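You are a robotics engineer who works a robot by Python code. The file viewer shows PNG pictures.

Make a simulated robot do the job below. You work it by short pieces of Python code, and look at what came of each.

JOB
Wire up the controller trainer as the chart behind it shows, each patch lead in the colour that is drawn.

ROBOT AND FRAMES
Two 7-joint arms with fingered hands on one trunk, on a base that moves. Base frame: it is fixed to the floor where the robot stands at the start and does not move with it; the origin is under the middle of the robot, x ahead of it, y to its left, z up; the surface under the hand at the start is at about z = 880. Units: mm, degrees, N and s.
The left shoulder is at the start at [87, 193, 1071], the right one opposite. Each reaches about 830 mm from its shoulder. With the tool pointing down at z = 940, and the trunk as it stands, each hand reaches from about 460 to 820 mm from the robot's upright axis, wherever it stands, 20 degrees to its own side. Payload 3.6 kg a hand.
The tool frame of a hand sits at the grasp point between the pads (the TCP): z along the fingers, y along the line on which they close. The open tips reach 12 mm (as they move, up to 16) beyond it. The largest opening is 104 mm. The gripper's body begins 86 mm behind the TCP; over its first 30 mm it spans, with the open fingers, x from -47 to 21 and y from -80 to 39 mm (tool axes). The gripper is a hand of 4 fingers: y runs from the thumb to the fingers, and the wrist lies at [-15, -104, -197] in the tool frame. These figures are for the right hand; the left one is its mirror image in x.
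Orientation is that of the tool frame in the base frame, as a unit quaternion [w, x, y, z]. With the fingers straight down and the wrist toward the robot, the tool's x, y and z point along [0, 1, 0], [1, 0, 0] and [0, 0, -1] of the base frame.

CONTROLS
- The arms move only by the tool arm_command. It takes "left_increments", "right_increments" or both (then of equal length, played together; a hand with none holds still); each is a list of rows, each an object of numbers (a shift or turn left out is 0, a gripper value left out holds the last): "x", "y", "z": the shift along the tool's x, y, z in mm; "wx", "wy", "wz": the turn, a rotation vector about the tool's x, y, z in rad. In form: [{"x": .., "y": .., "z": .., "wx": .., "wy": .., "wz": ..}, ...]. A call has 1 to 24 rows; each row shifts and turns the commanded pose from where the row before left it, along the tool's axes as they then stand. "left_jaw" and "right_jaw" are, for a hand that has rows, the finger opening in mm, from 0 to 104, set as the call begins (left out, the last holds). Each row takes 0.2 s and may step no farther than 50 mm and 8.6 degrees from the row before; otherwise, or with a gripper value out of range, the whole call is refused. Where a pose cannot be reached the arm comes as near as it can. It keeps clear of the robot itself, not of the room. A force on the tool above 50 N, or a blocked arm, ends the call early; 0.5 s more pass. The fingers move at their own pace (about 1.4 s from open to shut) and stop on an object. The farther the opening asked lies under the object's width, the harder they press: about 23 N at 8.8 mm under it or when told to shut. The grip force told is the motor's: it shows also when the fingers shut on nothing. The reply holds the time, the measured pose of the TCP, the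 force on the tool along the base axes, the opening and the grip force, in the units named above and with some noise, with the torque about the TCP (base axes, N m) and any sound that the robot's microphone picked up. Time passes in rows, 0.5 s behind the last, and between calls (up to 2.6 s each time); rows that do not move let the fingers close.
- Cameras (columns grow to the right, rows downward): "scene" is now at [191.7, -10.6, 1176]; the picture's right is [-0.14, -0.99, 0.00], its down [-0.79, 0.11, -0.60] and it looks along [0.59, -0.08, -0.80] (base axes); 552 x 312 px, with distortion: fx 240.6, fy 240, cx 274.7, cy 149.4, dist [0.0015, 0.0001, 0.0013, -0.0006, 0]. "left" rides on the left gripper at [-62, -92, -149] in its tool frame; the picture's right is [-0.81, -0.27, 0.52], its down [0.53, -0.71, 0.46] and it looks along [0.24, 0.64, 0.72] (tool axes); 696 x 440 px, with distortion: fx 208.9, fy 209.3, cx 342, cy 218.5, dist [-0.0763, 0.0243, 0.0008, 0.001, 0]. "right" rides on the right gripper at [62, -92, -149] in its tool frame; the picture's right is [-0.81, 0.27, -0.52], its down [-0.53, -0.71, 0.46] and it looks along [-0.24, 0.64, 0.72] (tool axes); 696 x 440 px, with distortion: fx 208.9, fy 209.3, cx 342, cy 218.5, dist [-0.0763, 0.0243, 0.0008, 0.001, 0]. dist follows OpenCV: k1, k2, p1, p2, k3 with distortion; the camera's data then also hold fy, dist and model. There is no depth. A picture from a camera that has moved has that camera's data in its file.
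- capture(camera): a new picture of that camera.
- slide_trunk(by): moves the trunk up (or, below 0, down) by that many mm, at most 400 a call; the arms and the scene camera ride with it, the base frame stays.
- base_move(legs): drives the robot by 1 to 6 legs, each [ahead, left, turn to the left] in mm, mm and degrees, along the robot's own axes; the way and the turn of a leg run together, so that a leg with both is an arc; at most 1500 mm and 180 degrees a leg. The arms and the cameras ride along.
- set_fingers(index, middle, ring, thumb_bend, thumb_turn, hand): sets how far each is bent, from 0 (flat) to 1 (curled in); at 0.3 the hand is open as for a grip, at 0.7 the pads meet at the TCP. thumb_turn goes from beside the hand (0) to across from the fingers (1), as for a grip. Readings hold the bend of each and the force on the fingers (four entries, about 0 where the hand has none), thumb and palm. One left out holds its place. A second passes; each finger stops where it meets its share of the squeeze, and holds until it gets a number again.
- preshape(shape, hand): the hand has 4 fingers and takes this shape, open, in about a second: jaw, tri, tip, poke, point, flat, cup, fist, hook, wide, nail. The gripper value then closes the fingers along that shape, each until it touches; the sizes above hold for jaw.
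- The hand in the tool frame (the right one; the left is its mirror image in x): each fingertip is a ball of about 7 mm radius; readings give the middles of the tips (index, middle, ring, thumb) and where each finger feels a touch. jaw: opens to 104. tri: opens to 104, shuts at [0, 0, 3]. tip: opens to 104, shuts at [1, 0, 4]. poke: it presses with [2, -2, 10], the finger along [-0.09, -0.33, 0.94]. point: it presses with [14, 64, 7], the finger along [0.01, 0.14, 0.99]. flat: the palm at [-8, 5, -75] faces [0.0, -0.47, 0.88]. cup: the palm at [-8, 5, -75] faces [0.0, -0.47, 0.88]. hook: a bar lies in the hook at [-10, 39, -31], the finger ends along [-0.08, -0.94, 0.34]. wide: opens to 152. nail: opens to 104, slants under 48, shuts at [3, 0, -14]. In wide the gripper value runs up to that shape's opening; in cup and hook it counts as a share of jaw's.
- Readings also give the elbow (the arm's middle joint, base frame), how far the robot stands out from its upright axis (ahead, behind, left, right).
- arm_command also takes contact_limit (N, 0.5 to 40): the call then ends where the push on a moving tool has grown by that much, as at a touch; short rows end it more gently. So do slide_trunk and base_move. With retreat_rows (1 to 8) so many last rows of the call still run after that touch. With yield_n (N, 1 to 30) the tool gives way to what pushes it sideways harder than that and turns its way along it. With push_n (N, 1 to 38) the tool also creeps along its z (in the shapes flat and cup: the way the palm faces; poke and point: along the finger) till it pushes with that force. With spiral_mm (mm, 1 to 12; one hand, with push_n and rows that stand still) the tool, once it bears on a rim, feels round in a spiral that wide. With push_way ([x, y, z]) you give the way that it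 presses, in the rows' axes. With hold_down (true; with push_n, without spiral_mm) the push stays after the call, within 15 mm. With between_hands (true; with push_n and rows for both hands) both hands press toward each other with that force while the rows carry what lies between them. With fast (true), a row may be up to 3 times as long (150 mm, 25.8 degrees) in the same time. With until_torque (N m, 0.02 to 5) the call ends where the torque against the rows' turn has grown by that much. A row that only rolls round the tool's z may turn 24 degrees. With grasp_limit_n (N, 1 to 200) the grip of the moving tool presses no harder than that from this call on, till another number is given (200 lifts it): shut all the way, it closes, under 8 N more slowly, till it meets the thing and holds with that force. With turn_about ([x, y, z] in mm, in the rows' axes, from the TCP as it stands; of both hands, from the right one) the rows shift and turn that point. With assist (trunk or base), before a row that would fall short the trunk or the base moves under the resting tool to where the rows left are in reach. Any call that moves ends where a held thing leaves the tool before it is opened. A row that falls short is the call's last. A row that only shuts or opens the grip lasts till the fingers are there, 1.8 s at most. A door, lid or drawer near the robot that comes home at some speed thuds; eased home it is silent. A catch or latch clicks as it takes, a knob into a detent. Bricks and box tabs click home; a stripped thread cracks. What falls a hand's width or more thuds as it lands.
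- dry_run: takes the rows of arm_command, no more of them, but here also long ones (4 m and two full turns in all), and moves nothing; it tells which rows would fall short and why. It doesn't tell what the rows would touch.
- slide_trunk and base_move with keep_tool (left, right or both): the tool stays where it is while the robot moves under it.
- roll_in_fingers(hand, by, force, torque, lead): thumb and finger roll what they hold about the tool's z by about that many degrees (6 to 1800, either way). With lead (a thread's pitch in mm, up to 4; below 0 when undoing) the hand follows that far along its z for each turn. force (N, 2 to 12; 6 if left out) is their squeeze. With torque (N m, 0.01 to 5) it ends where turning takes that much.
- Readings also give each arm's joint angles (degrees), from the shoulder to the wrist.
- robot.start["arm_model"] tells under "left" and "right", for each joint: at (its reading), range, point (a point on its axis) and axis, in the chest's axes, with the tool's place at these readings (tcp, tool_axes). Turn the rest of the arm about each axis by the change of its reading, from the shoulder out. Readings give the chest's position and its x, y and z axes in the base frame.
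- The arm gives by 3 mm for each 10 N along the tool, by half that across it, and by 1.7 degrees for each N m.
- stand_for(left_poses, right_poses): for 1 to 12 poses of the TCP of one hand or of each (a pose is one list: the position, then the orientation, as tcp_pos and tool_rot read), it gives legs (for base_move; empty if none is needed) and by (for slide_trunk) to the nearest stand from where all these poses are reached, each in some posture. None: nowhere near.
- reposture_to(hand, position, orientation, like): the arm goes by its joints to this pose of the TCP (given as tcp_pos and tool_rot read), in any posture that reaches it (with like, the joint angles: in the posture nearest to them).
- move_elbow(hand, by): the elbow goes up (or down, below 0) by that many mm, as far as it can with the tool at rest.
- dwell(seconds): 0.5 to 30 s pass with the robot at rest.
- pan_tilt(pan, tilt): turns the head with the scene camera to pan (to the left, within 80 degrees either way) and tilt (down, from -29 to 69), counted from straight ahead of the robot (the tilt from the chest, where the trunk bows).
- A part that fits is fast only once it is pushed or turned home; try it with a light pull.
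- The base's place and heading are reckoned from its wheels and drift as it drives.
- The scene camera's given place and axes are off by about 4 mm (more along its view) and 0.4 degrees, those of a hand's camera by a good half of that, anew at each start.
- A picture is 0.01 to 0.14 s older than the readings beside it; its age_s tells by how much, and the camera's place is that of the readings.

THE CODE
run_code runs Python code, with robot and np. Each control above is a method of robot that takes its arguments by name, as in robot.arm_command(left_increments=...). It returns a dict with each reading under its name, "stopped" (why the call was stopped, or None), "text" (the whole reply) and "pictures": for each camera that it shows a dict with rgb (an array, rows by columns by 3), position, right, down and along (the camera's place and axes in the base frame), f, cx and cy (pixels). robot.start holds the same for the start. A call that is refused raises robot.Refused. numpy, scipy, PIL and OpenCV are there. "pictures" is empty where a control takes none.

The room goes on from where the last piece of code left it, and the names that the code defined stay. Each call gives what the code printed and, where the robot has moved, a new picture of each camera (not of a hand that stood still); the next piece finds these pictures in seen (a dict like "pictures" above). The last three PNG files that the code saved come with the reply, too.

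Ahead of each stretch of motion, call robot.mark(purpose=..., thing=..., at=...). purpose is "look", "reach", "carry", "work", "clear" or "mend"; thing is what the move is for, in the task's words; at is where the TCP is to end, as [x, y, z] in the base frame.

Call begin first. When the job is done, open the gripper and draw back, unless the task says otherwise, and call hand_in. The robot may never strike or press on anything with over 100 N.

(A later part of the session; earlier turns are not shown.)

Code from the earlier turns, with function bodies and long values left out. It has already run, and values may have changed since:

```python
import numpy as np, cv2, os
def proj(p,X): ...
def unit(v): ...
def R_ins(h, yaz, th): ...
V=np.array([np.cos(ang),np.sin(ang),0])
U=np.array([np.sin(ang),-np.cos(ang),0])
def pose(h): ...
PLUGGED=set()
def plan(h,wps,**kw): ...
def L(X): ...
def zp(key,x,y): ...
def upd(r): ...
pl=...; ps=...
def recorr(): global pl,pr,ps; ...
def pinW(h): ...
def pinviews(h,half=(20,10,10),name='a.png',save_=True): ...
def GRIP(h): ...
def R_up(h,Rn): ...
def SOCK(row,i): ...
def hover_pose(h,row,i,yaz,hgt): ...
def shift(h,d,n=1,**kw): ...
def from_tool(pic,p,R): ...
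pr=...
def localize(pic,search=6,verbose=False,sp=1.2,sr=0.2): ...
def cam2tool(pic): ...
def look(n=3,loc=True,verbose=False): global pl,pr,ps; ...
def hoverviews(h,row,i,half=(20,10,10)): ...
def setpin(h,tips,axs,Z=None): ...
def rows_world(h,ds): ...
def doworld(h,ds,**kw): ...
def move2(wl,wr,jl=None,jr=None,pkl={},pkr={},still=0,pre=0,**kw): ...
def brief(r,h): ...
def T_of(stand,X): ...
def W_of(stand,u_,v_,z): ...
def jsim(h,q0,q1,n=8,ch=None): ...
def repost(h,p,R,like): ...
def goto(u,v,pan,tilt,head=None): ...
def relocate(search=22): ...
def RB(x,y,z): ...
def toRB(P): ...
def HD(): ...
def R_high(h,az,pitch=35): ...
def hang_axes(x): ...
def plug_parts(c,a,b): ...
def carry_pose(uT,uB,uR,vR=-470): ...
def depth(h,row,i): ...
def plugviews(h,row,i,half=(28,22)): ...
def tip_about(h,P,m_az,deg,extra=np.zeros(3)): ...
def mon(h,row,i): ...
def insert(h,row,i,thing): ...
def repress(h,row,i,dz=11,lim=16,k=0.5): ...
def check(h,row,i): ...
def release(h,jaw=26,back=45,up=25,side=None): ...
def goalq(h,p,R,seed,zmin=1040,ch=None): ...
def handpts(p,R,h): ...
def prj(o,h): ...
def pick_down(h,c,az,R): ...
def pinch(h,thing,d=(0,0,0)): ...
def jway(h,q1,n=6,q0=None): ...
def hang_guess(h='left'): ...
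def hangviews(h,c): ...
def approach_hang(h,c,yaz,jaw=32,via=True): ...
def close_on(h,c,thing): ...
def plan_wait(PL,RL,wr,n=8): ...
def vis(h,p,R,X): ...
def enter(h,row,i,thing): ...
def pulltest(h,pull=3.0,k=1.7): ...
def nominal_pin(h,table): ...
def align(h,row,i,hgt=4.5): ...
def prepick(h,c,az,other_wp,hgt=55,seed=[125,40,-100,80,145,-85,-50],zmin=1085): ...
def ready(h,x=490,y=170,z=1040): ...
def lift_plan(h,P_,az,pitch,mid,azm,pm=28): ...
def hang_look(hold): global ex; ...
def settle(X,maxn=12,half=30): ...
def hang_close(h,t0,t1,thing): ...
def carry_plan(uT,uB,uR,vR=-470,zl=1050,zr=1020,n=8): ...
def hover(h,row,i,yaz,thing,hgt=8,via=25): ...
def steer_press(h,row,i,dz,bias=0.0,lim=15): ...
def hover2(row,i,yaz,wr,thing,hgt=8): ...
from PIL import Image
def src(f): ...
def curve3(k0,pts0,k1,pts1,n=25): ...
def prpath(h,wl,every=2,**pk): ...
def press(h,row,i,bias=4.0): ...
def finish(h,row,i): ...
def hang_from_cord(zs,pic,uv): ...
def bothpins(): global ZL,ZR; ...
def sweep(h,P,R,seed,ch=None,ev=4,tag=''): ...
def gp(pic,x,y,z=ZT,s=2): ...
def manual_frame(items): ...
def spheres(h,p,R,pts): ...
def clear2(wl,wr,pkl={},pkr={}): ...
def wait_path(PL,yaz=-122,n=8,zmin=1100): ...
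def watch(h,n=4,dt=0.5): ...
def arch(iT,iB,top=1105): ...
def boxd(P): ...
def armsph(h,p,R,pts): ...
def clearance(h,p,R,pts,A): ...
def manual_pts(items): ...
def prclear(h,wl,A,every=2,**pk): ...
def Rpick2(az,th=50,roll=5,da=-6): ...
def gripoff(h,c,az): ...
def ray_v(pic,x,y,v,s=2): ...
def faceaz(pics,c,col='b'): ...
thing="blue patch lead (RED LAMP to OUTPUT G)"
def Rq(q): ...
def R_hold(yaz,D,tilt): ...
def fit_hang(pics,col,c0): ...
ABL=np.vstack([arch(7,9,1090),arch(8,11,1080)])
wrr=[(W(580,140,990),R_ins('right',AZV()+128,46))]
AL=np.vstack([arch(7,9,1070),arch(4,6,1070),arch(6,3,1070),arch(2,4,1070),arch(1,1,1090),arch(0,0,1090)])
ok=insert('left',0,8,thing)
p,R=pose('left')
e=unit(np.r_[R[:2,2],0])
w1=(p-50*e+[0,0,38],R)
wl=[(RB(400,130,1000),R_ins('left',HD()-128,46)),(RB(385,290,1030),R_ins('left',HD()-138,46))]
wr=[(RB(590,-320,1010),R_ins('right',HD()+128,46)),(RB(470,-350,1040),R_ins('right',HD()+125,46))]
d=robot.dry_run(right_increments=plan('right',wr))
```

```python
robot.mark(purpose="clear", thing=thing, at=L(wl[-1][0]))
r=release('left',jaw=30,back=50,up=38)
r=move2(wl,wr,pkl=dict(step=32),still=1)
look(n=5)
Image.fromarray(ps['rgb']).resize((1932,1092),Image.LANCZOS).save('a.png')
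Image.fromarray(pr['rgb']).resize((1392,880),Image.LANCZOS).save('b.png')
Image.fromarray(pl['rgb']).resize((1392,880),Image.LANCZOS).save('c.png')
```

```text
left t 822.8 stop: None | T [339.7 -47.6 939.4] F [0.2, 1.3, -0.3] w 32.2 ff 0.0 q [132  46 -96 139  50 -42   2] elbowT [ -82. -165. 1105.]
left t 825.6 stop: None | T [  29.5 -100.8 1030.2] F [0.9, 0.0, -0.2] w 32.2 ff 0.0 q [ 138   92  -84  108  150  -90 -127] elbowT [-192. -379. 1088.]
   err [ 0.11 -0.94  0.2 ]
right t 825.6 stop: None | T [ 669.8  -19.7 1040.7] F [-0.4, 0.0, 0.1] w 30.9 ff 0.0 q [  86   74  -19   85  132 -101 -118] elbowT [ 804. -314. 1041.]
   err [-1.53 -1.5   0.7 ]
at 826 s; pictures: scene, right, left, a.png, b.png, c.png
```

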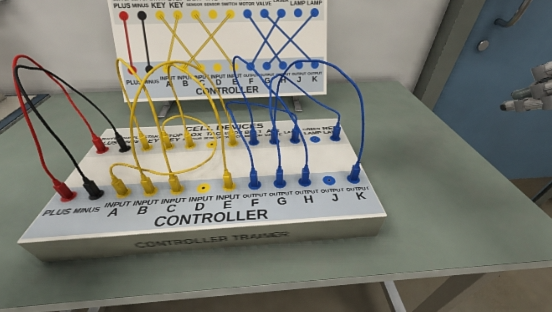

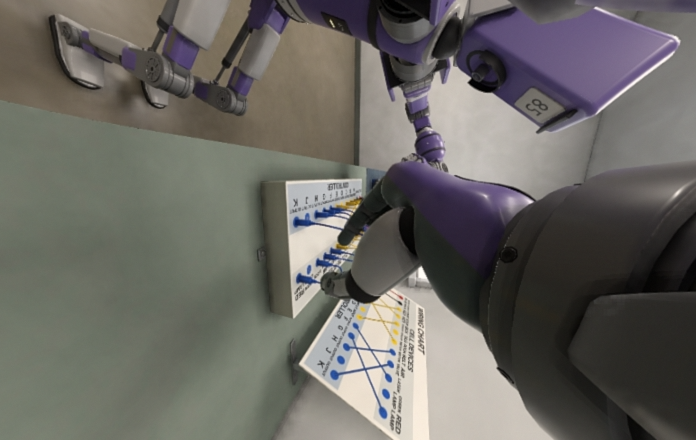

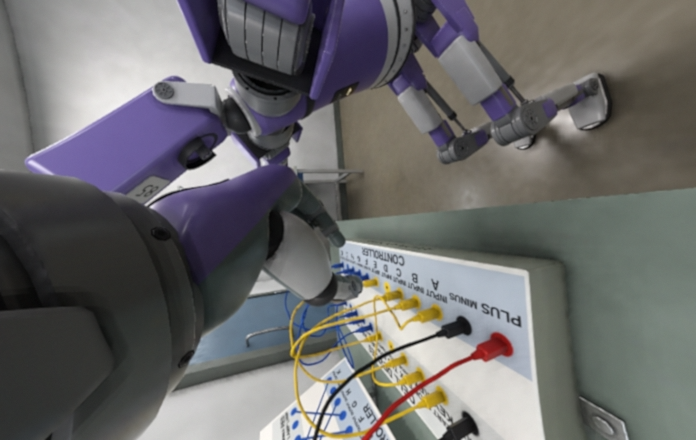

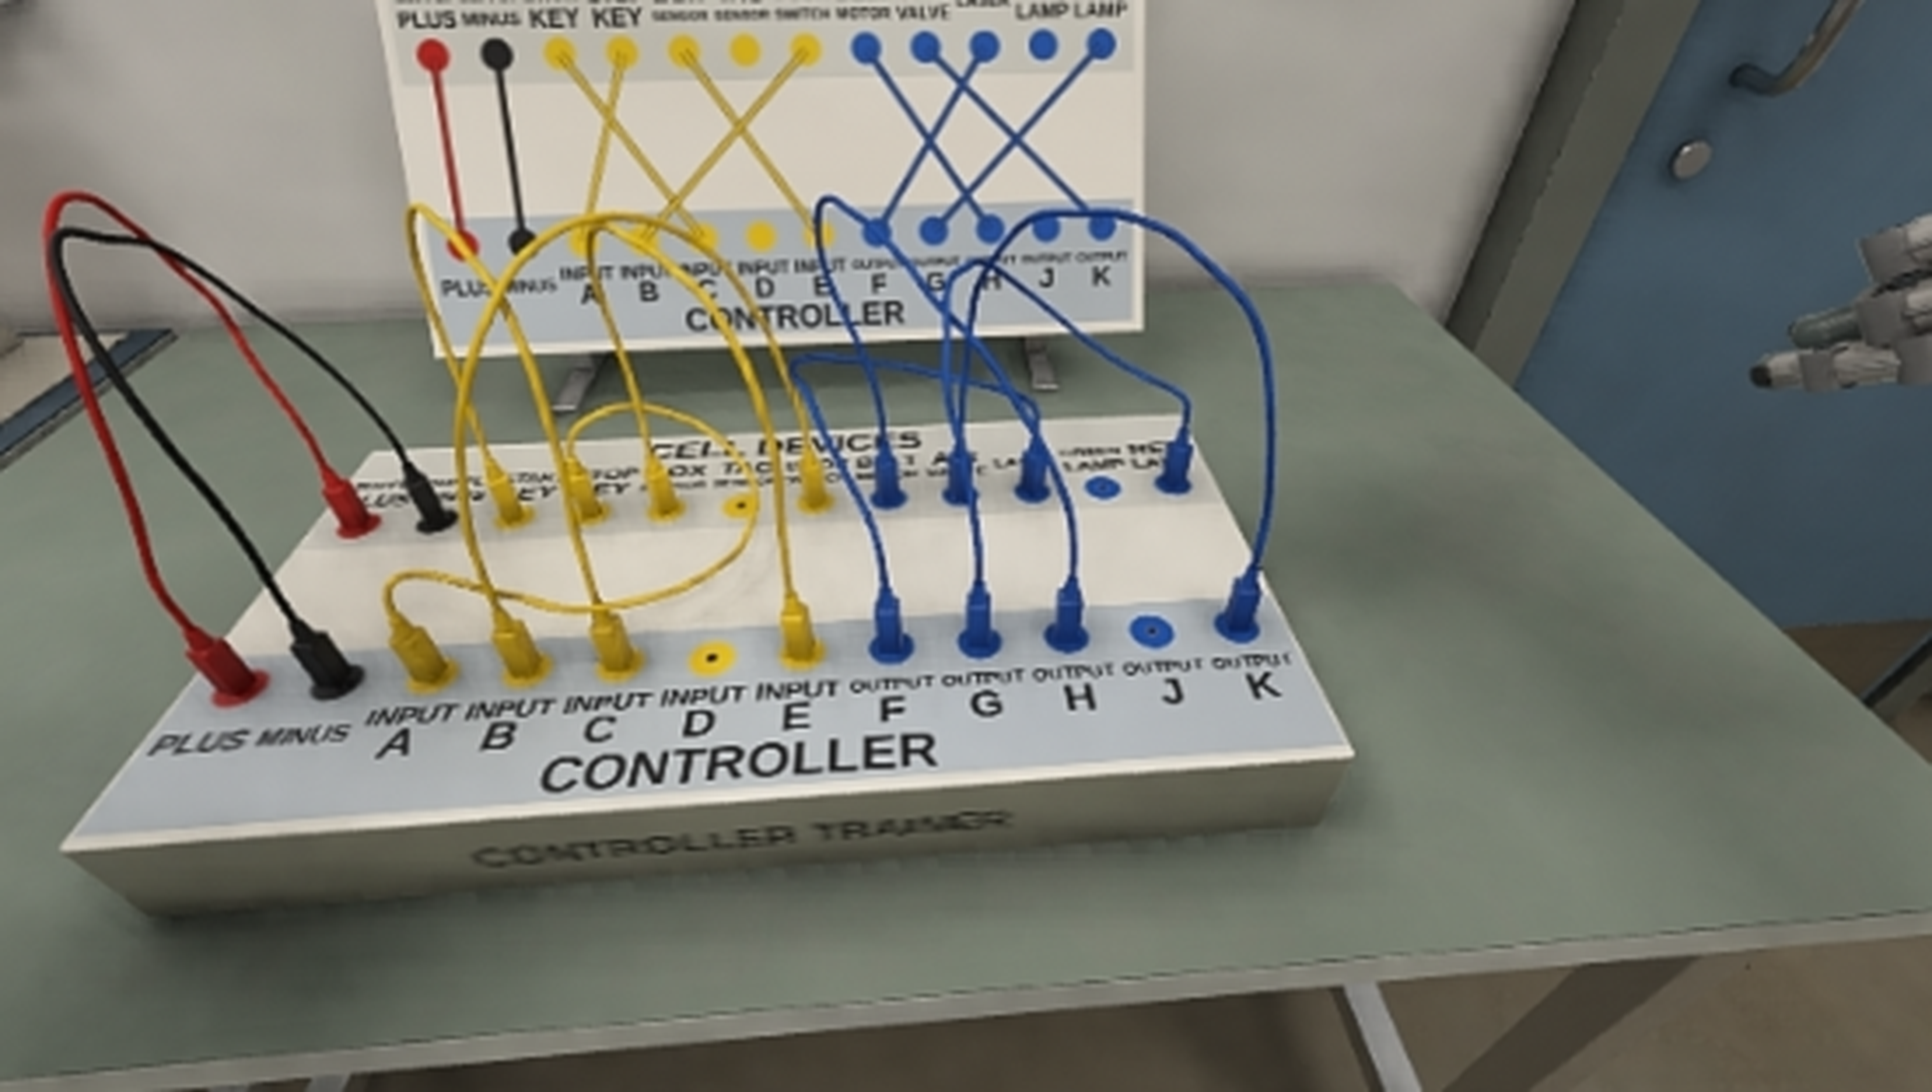

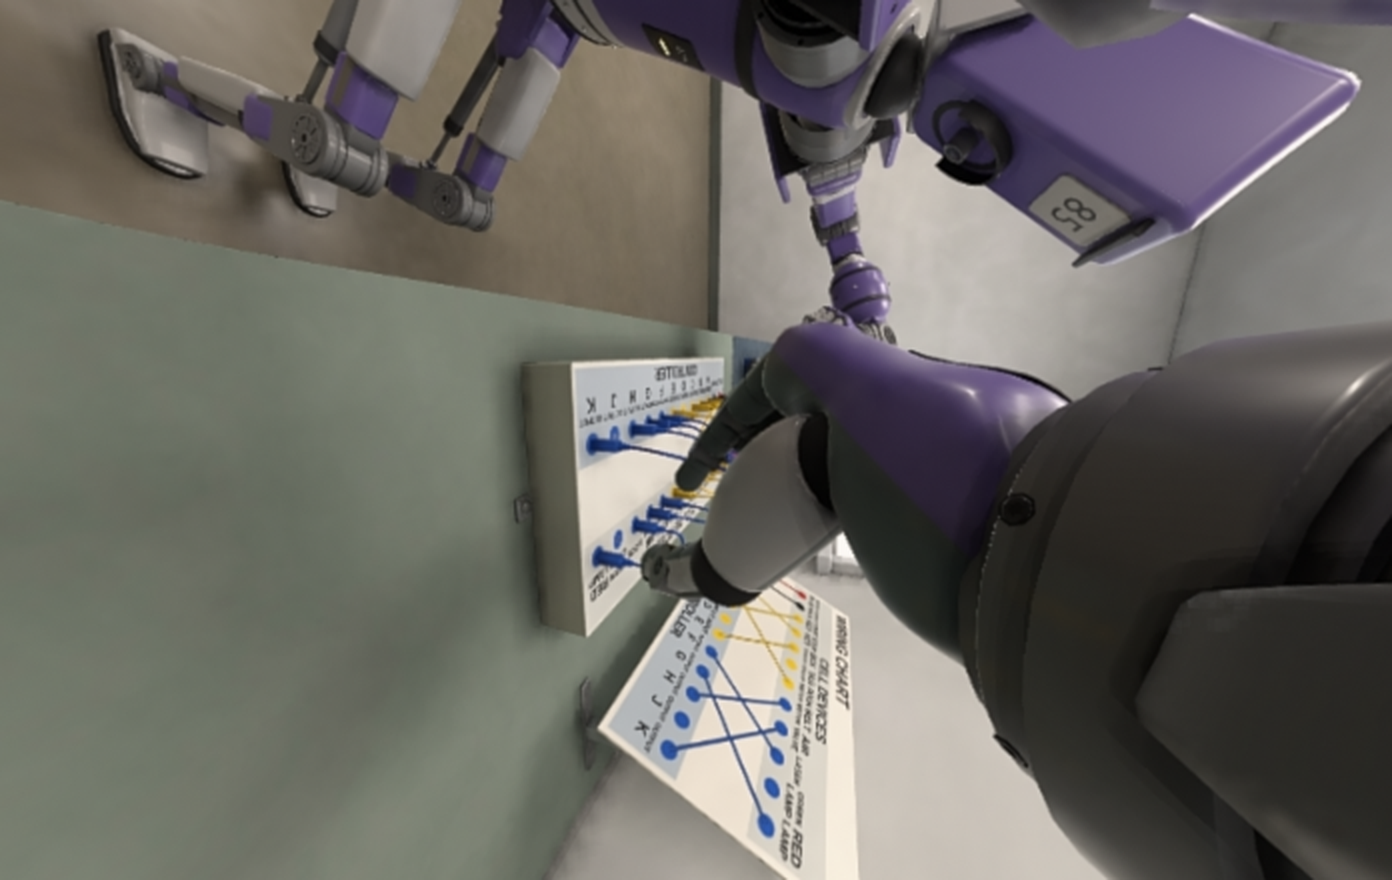

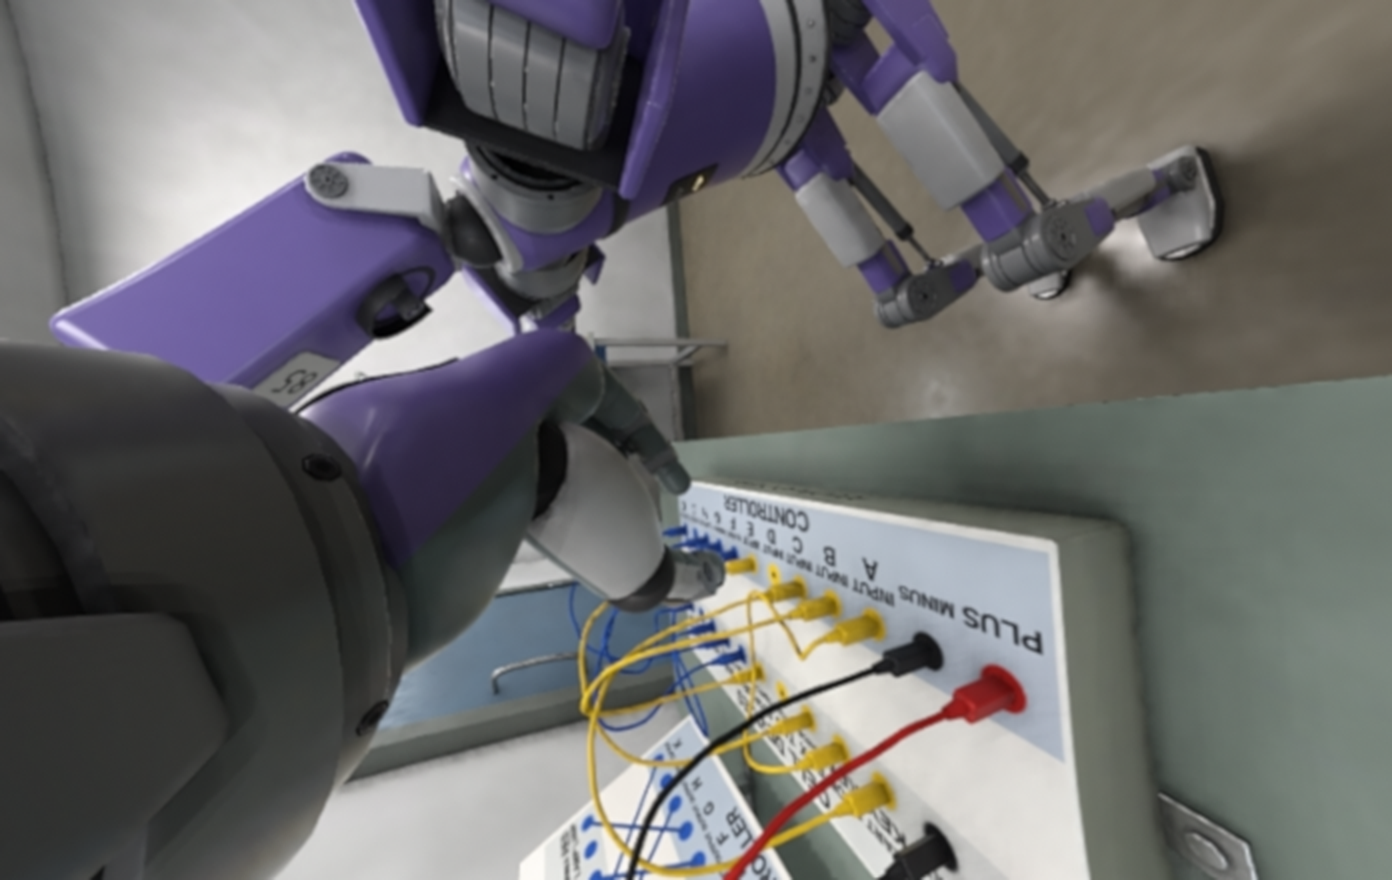

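```python
look(n=8)
def cell(p,row,i,half,size=200):
    s=SOCK(row,i); uv=proj(p,s+[0,0,18])[0]; x0,y0=int(uv[0])-half,int(uv[1])-half; sc=size/(2*half)
    M=np.array([[sc,0,(-x0+0.5)*sc-0.5],[0,sc,(-y0+0.5)*sc-0.5]]); im=cv2.warpAffine(np.ascontiguousarray(p['rgb']),M,(size,size),flags=cv2.INTER_CUBIC)
    f=lambda P:((proj(p,P)-[x0,y0]+0.5)*sc-0.5)
    t=np.radians(np.arange(0,360,20)); ring=np.c_[np.cos(t),np.sin(t),0*t]
    for z,rad in ((0,7),(30,7),(40,2.6)):
        cv2.polylines(im,[np.round(f(s+ring*rad+[0,0,z])*16).astype(np.int32)],True,(255,0,255),1,cv2.LINE_AA,4)
    cv2.putText(im,('T' if row else 'B')+str(i),(3,14),0,0.5,(0,0,0),1)
    return im
T_=[0,1,2,3,4,6,7,8,9,11]; B_=[0,1,2,3,4,6,7,8,9,11]
rows=[np.hstack([cell(ps,1,i,13,300) for i in T_[:5]]),np.hstack([cell(ps,1,i,13,300) for i in T_[5:]]),np.hstack([cell(ps,0,i,16,300) for i in B_[:5]]),np.hstack([cell(ps,0,i,16,300) for i in B_[5:]])]
Image.fromarray(np.vstack(rows)).save('a.png')
Image.fromarray(pr['rgb'][180:310,270:370]).resize((900,1170),Image.LANCZOS).save('b.png')
Image.fromarray(pl['rgb'][250:440,310:530]).resize((1320,1140),Image.LANCZOS).save('c.png')
print(sorted(PLUGGED))
```

```text
[(0, 0), (0, 1), (0, 2), (0, 3), (0, 4), (0, 6), (0, 7), (0, 8), (0, 9), (0, 11), (1, 0), (1, 1), (1, 2), (1, 3), (1, 4), (1, 6), (1, 7), (1, 8), (1, 9), (1, 11)]
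at 826 s; pictures: a.png, b.png, c.png
```

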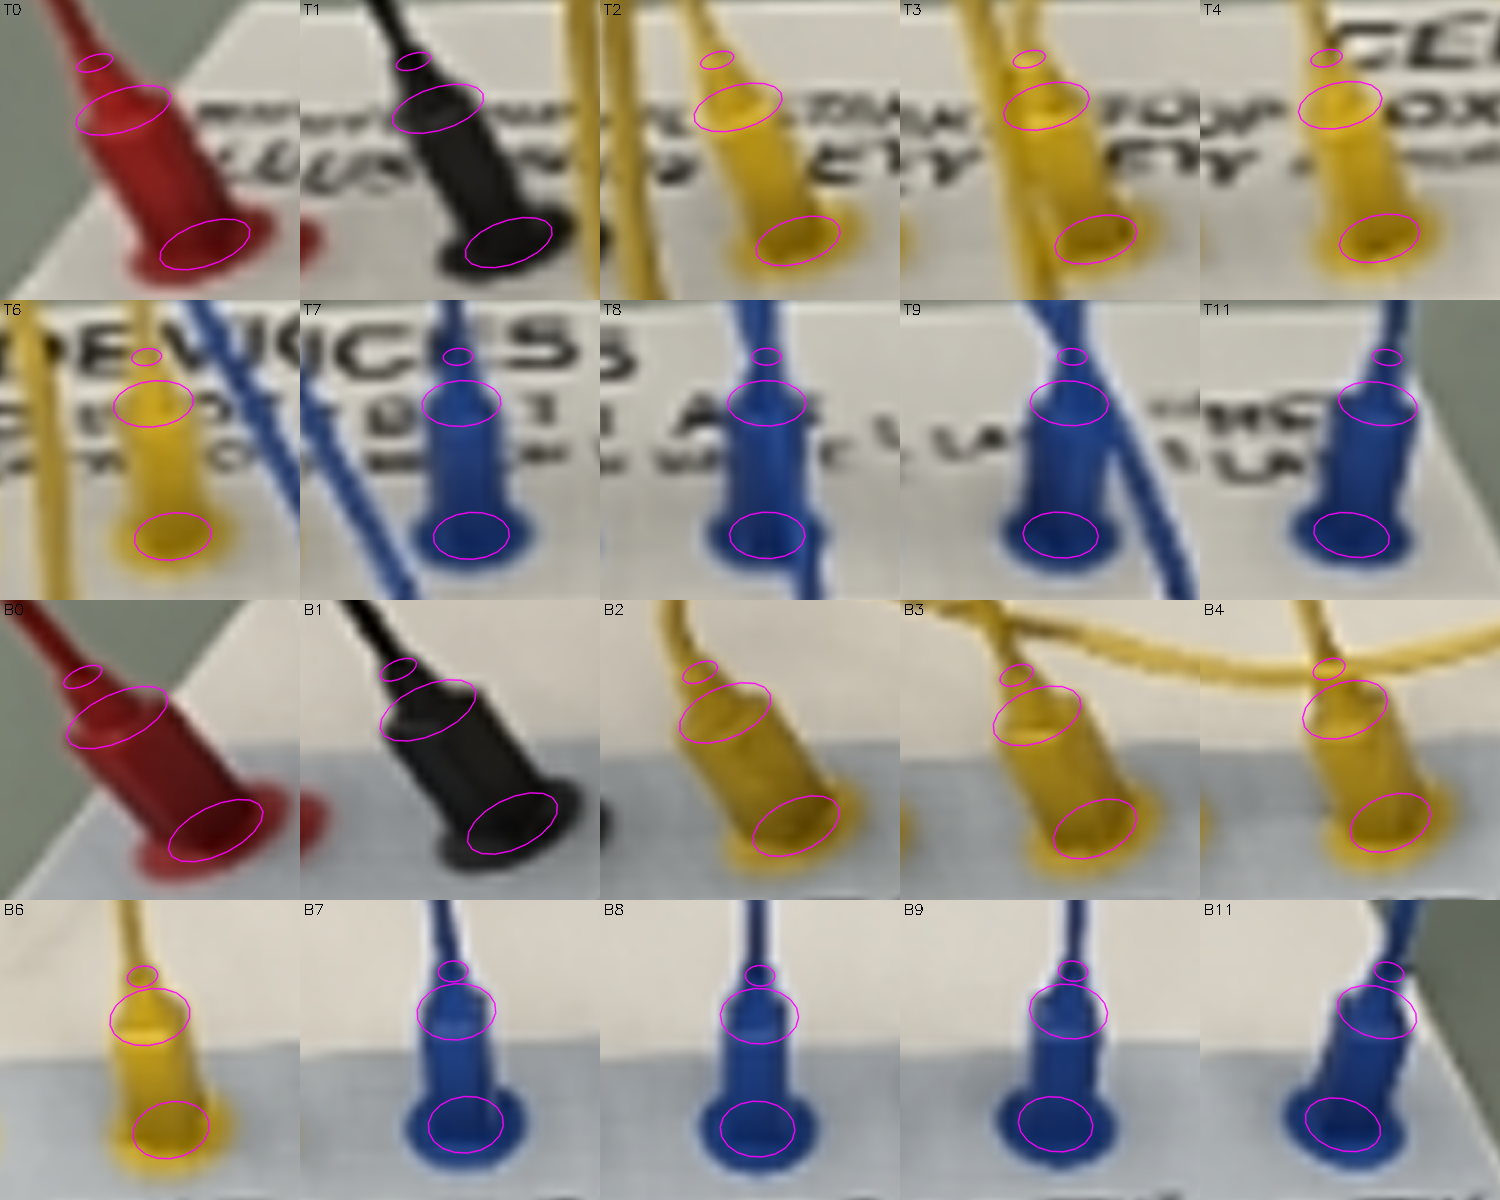

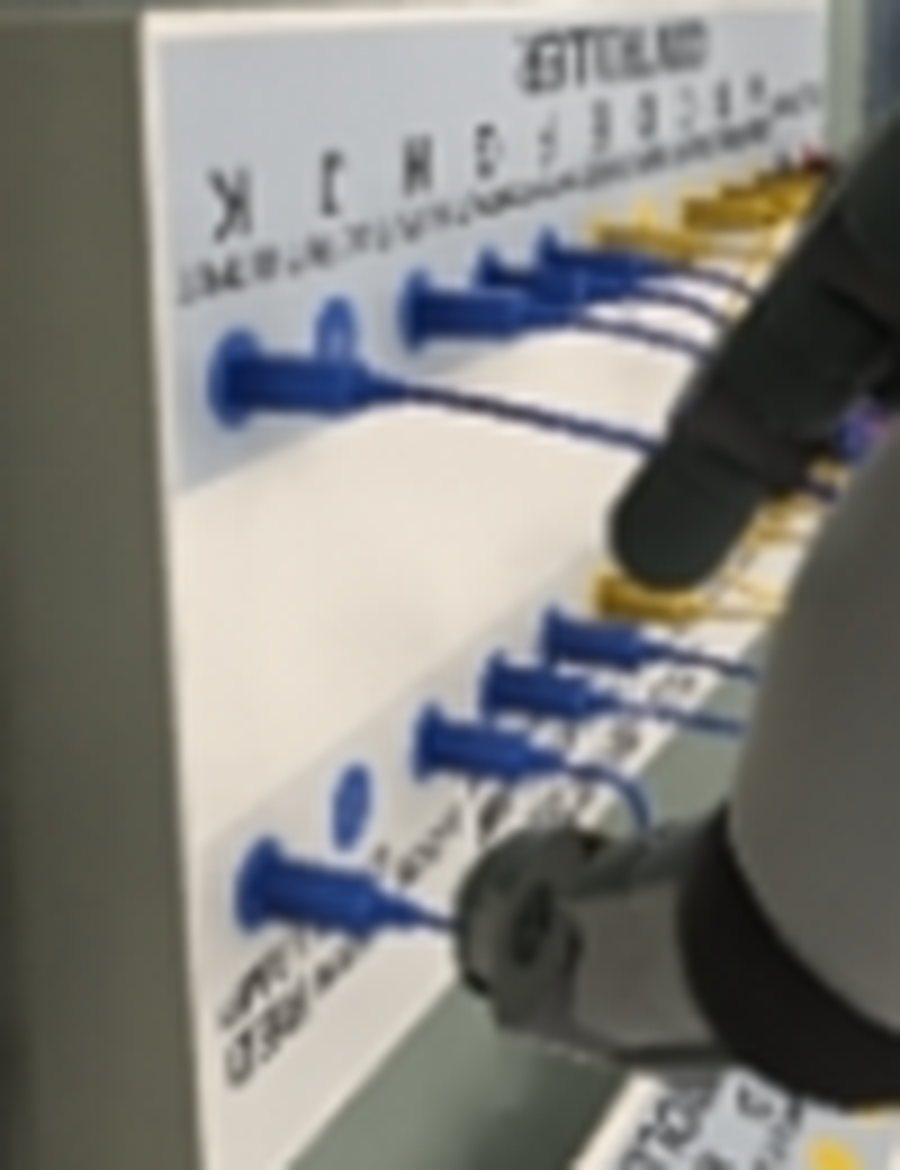

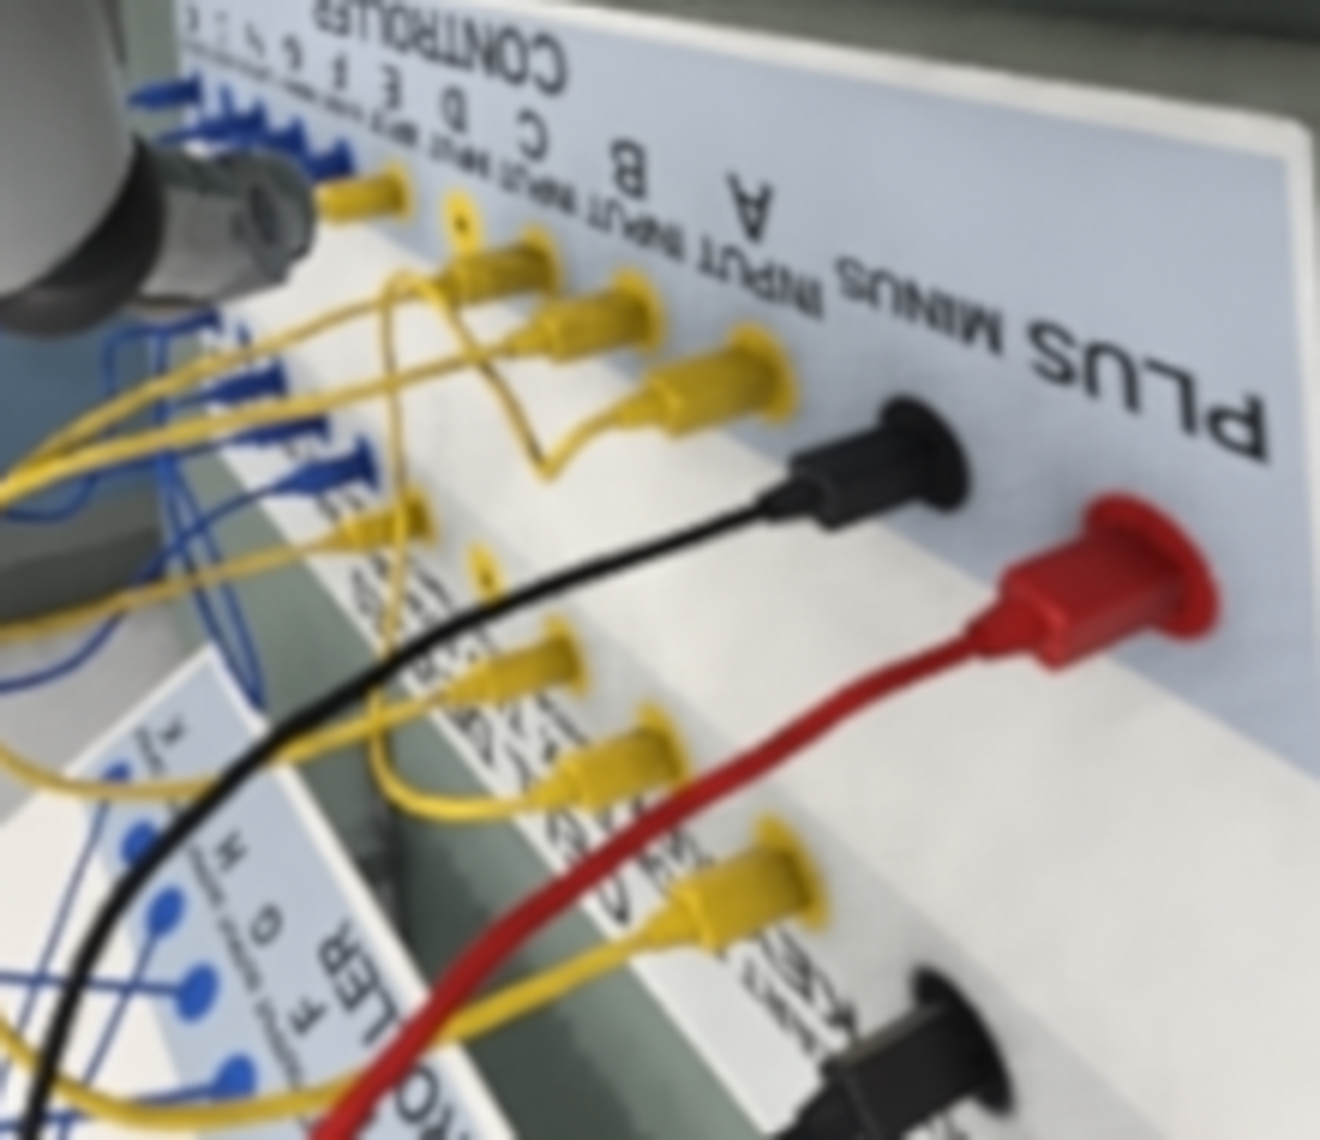

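Request:
hand_in()

```text
Handed in.
```

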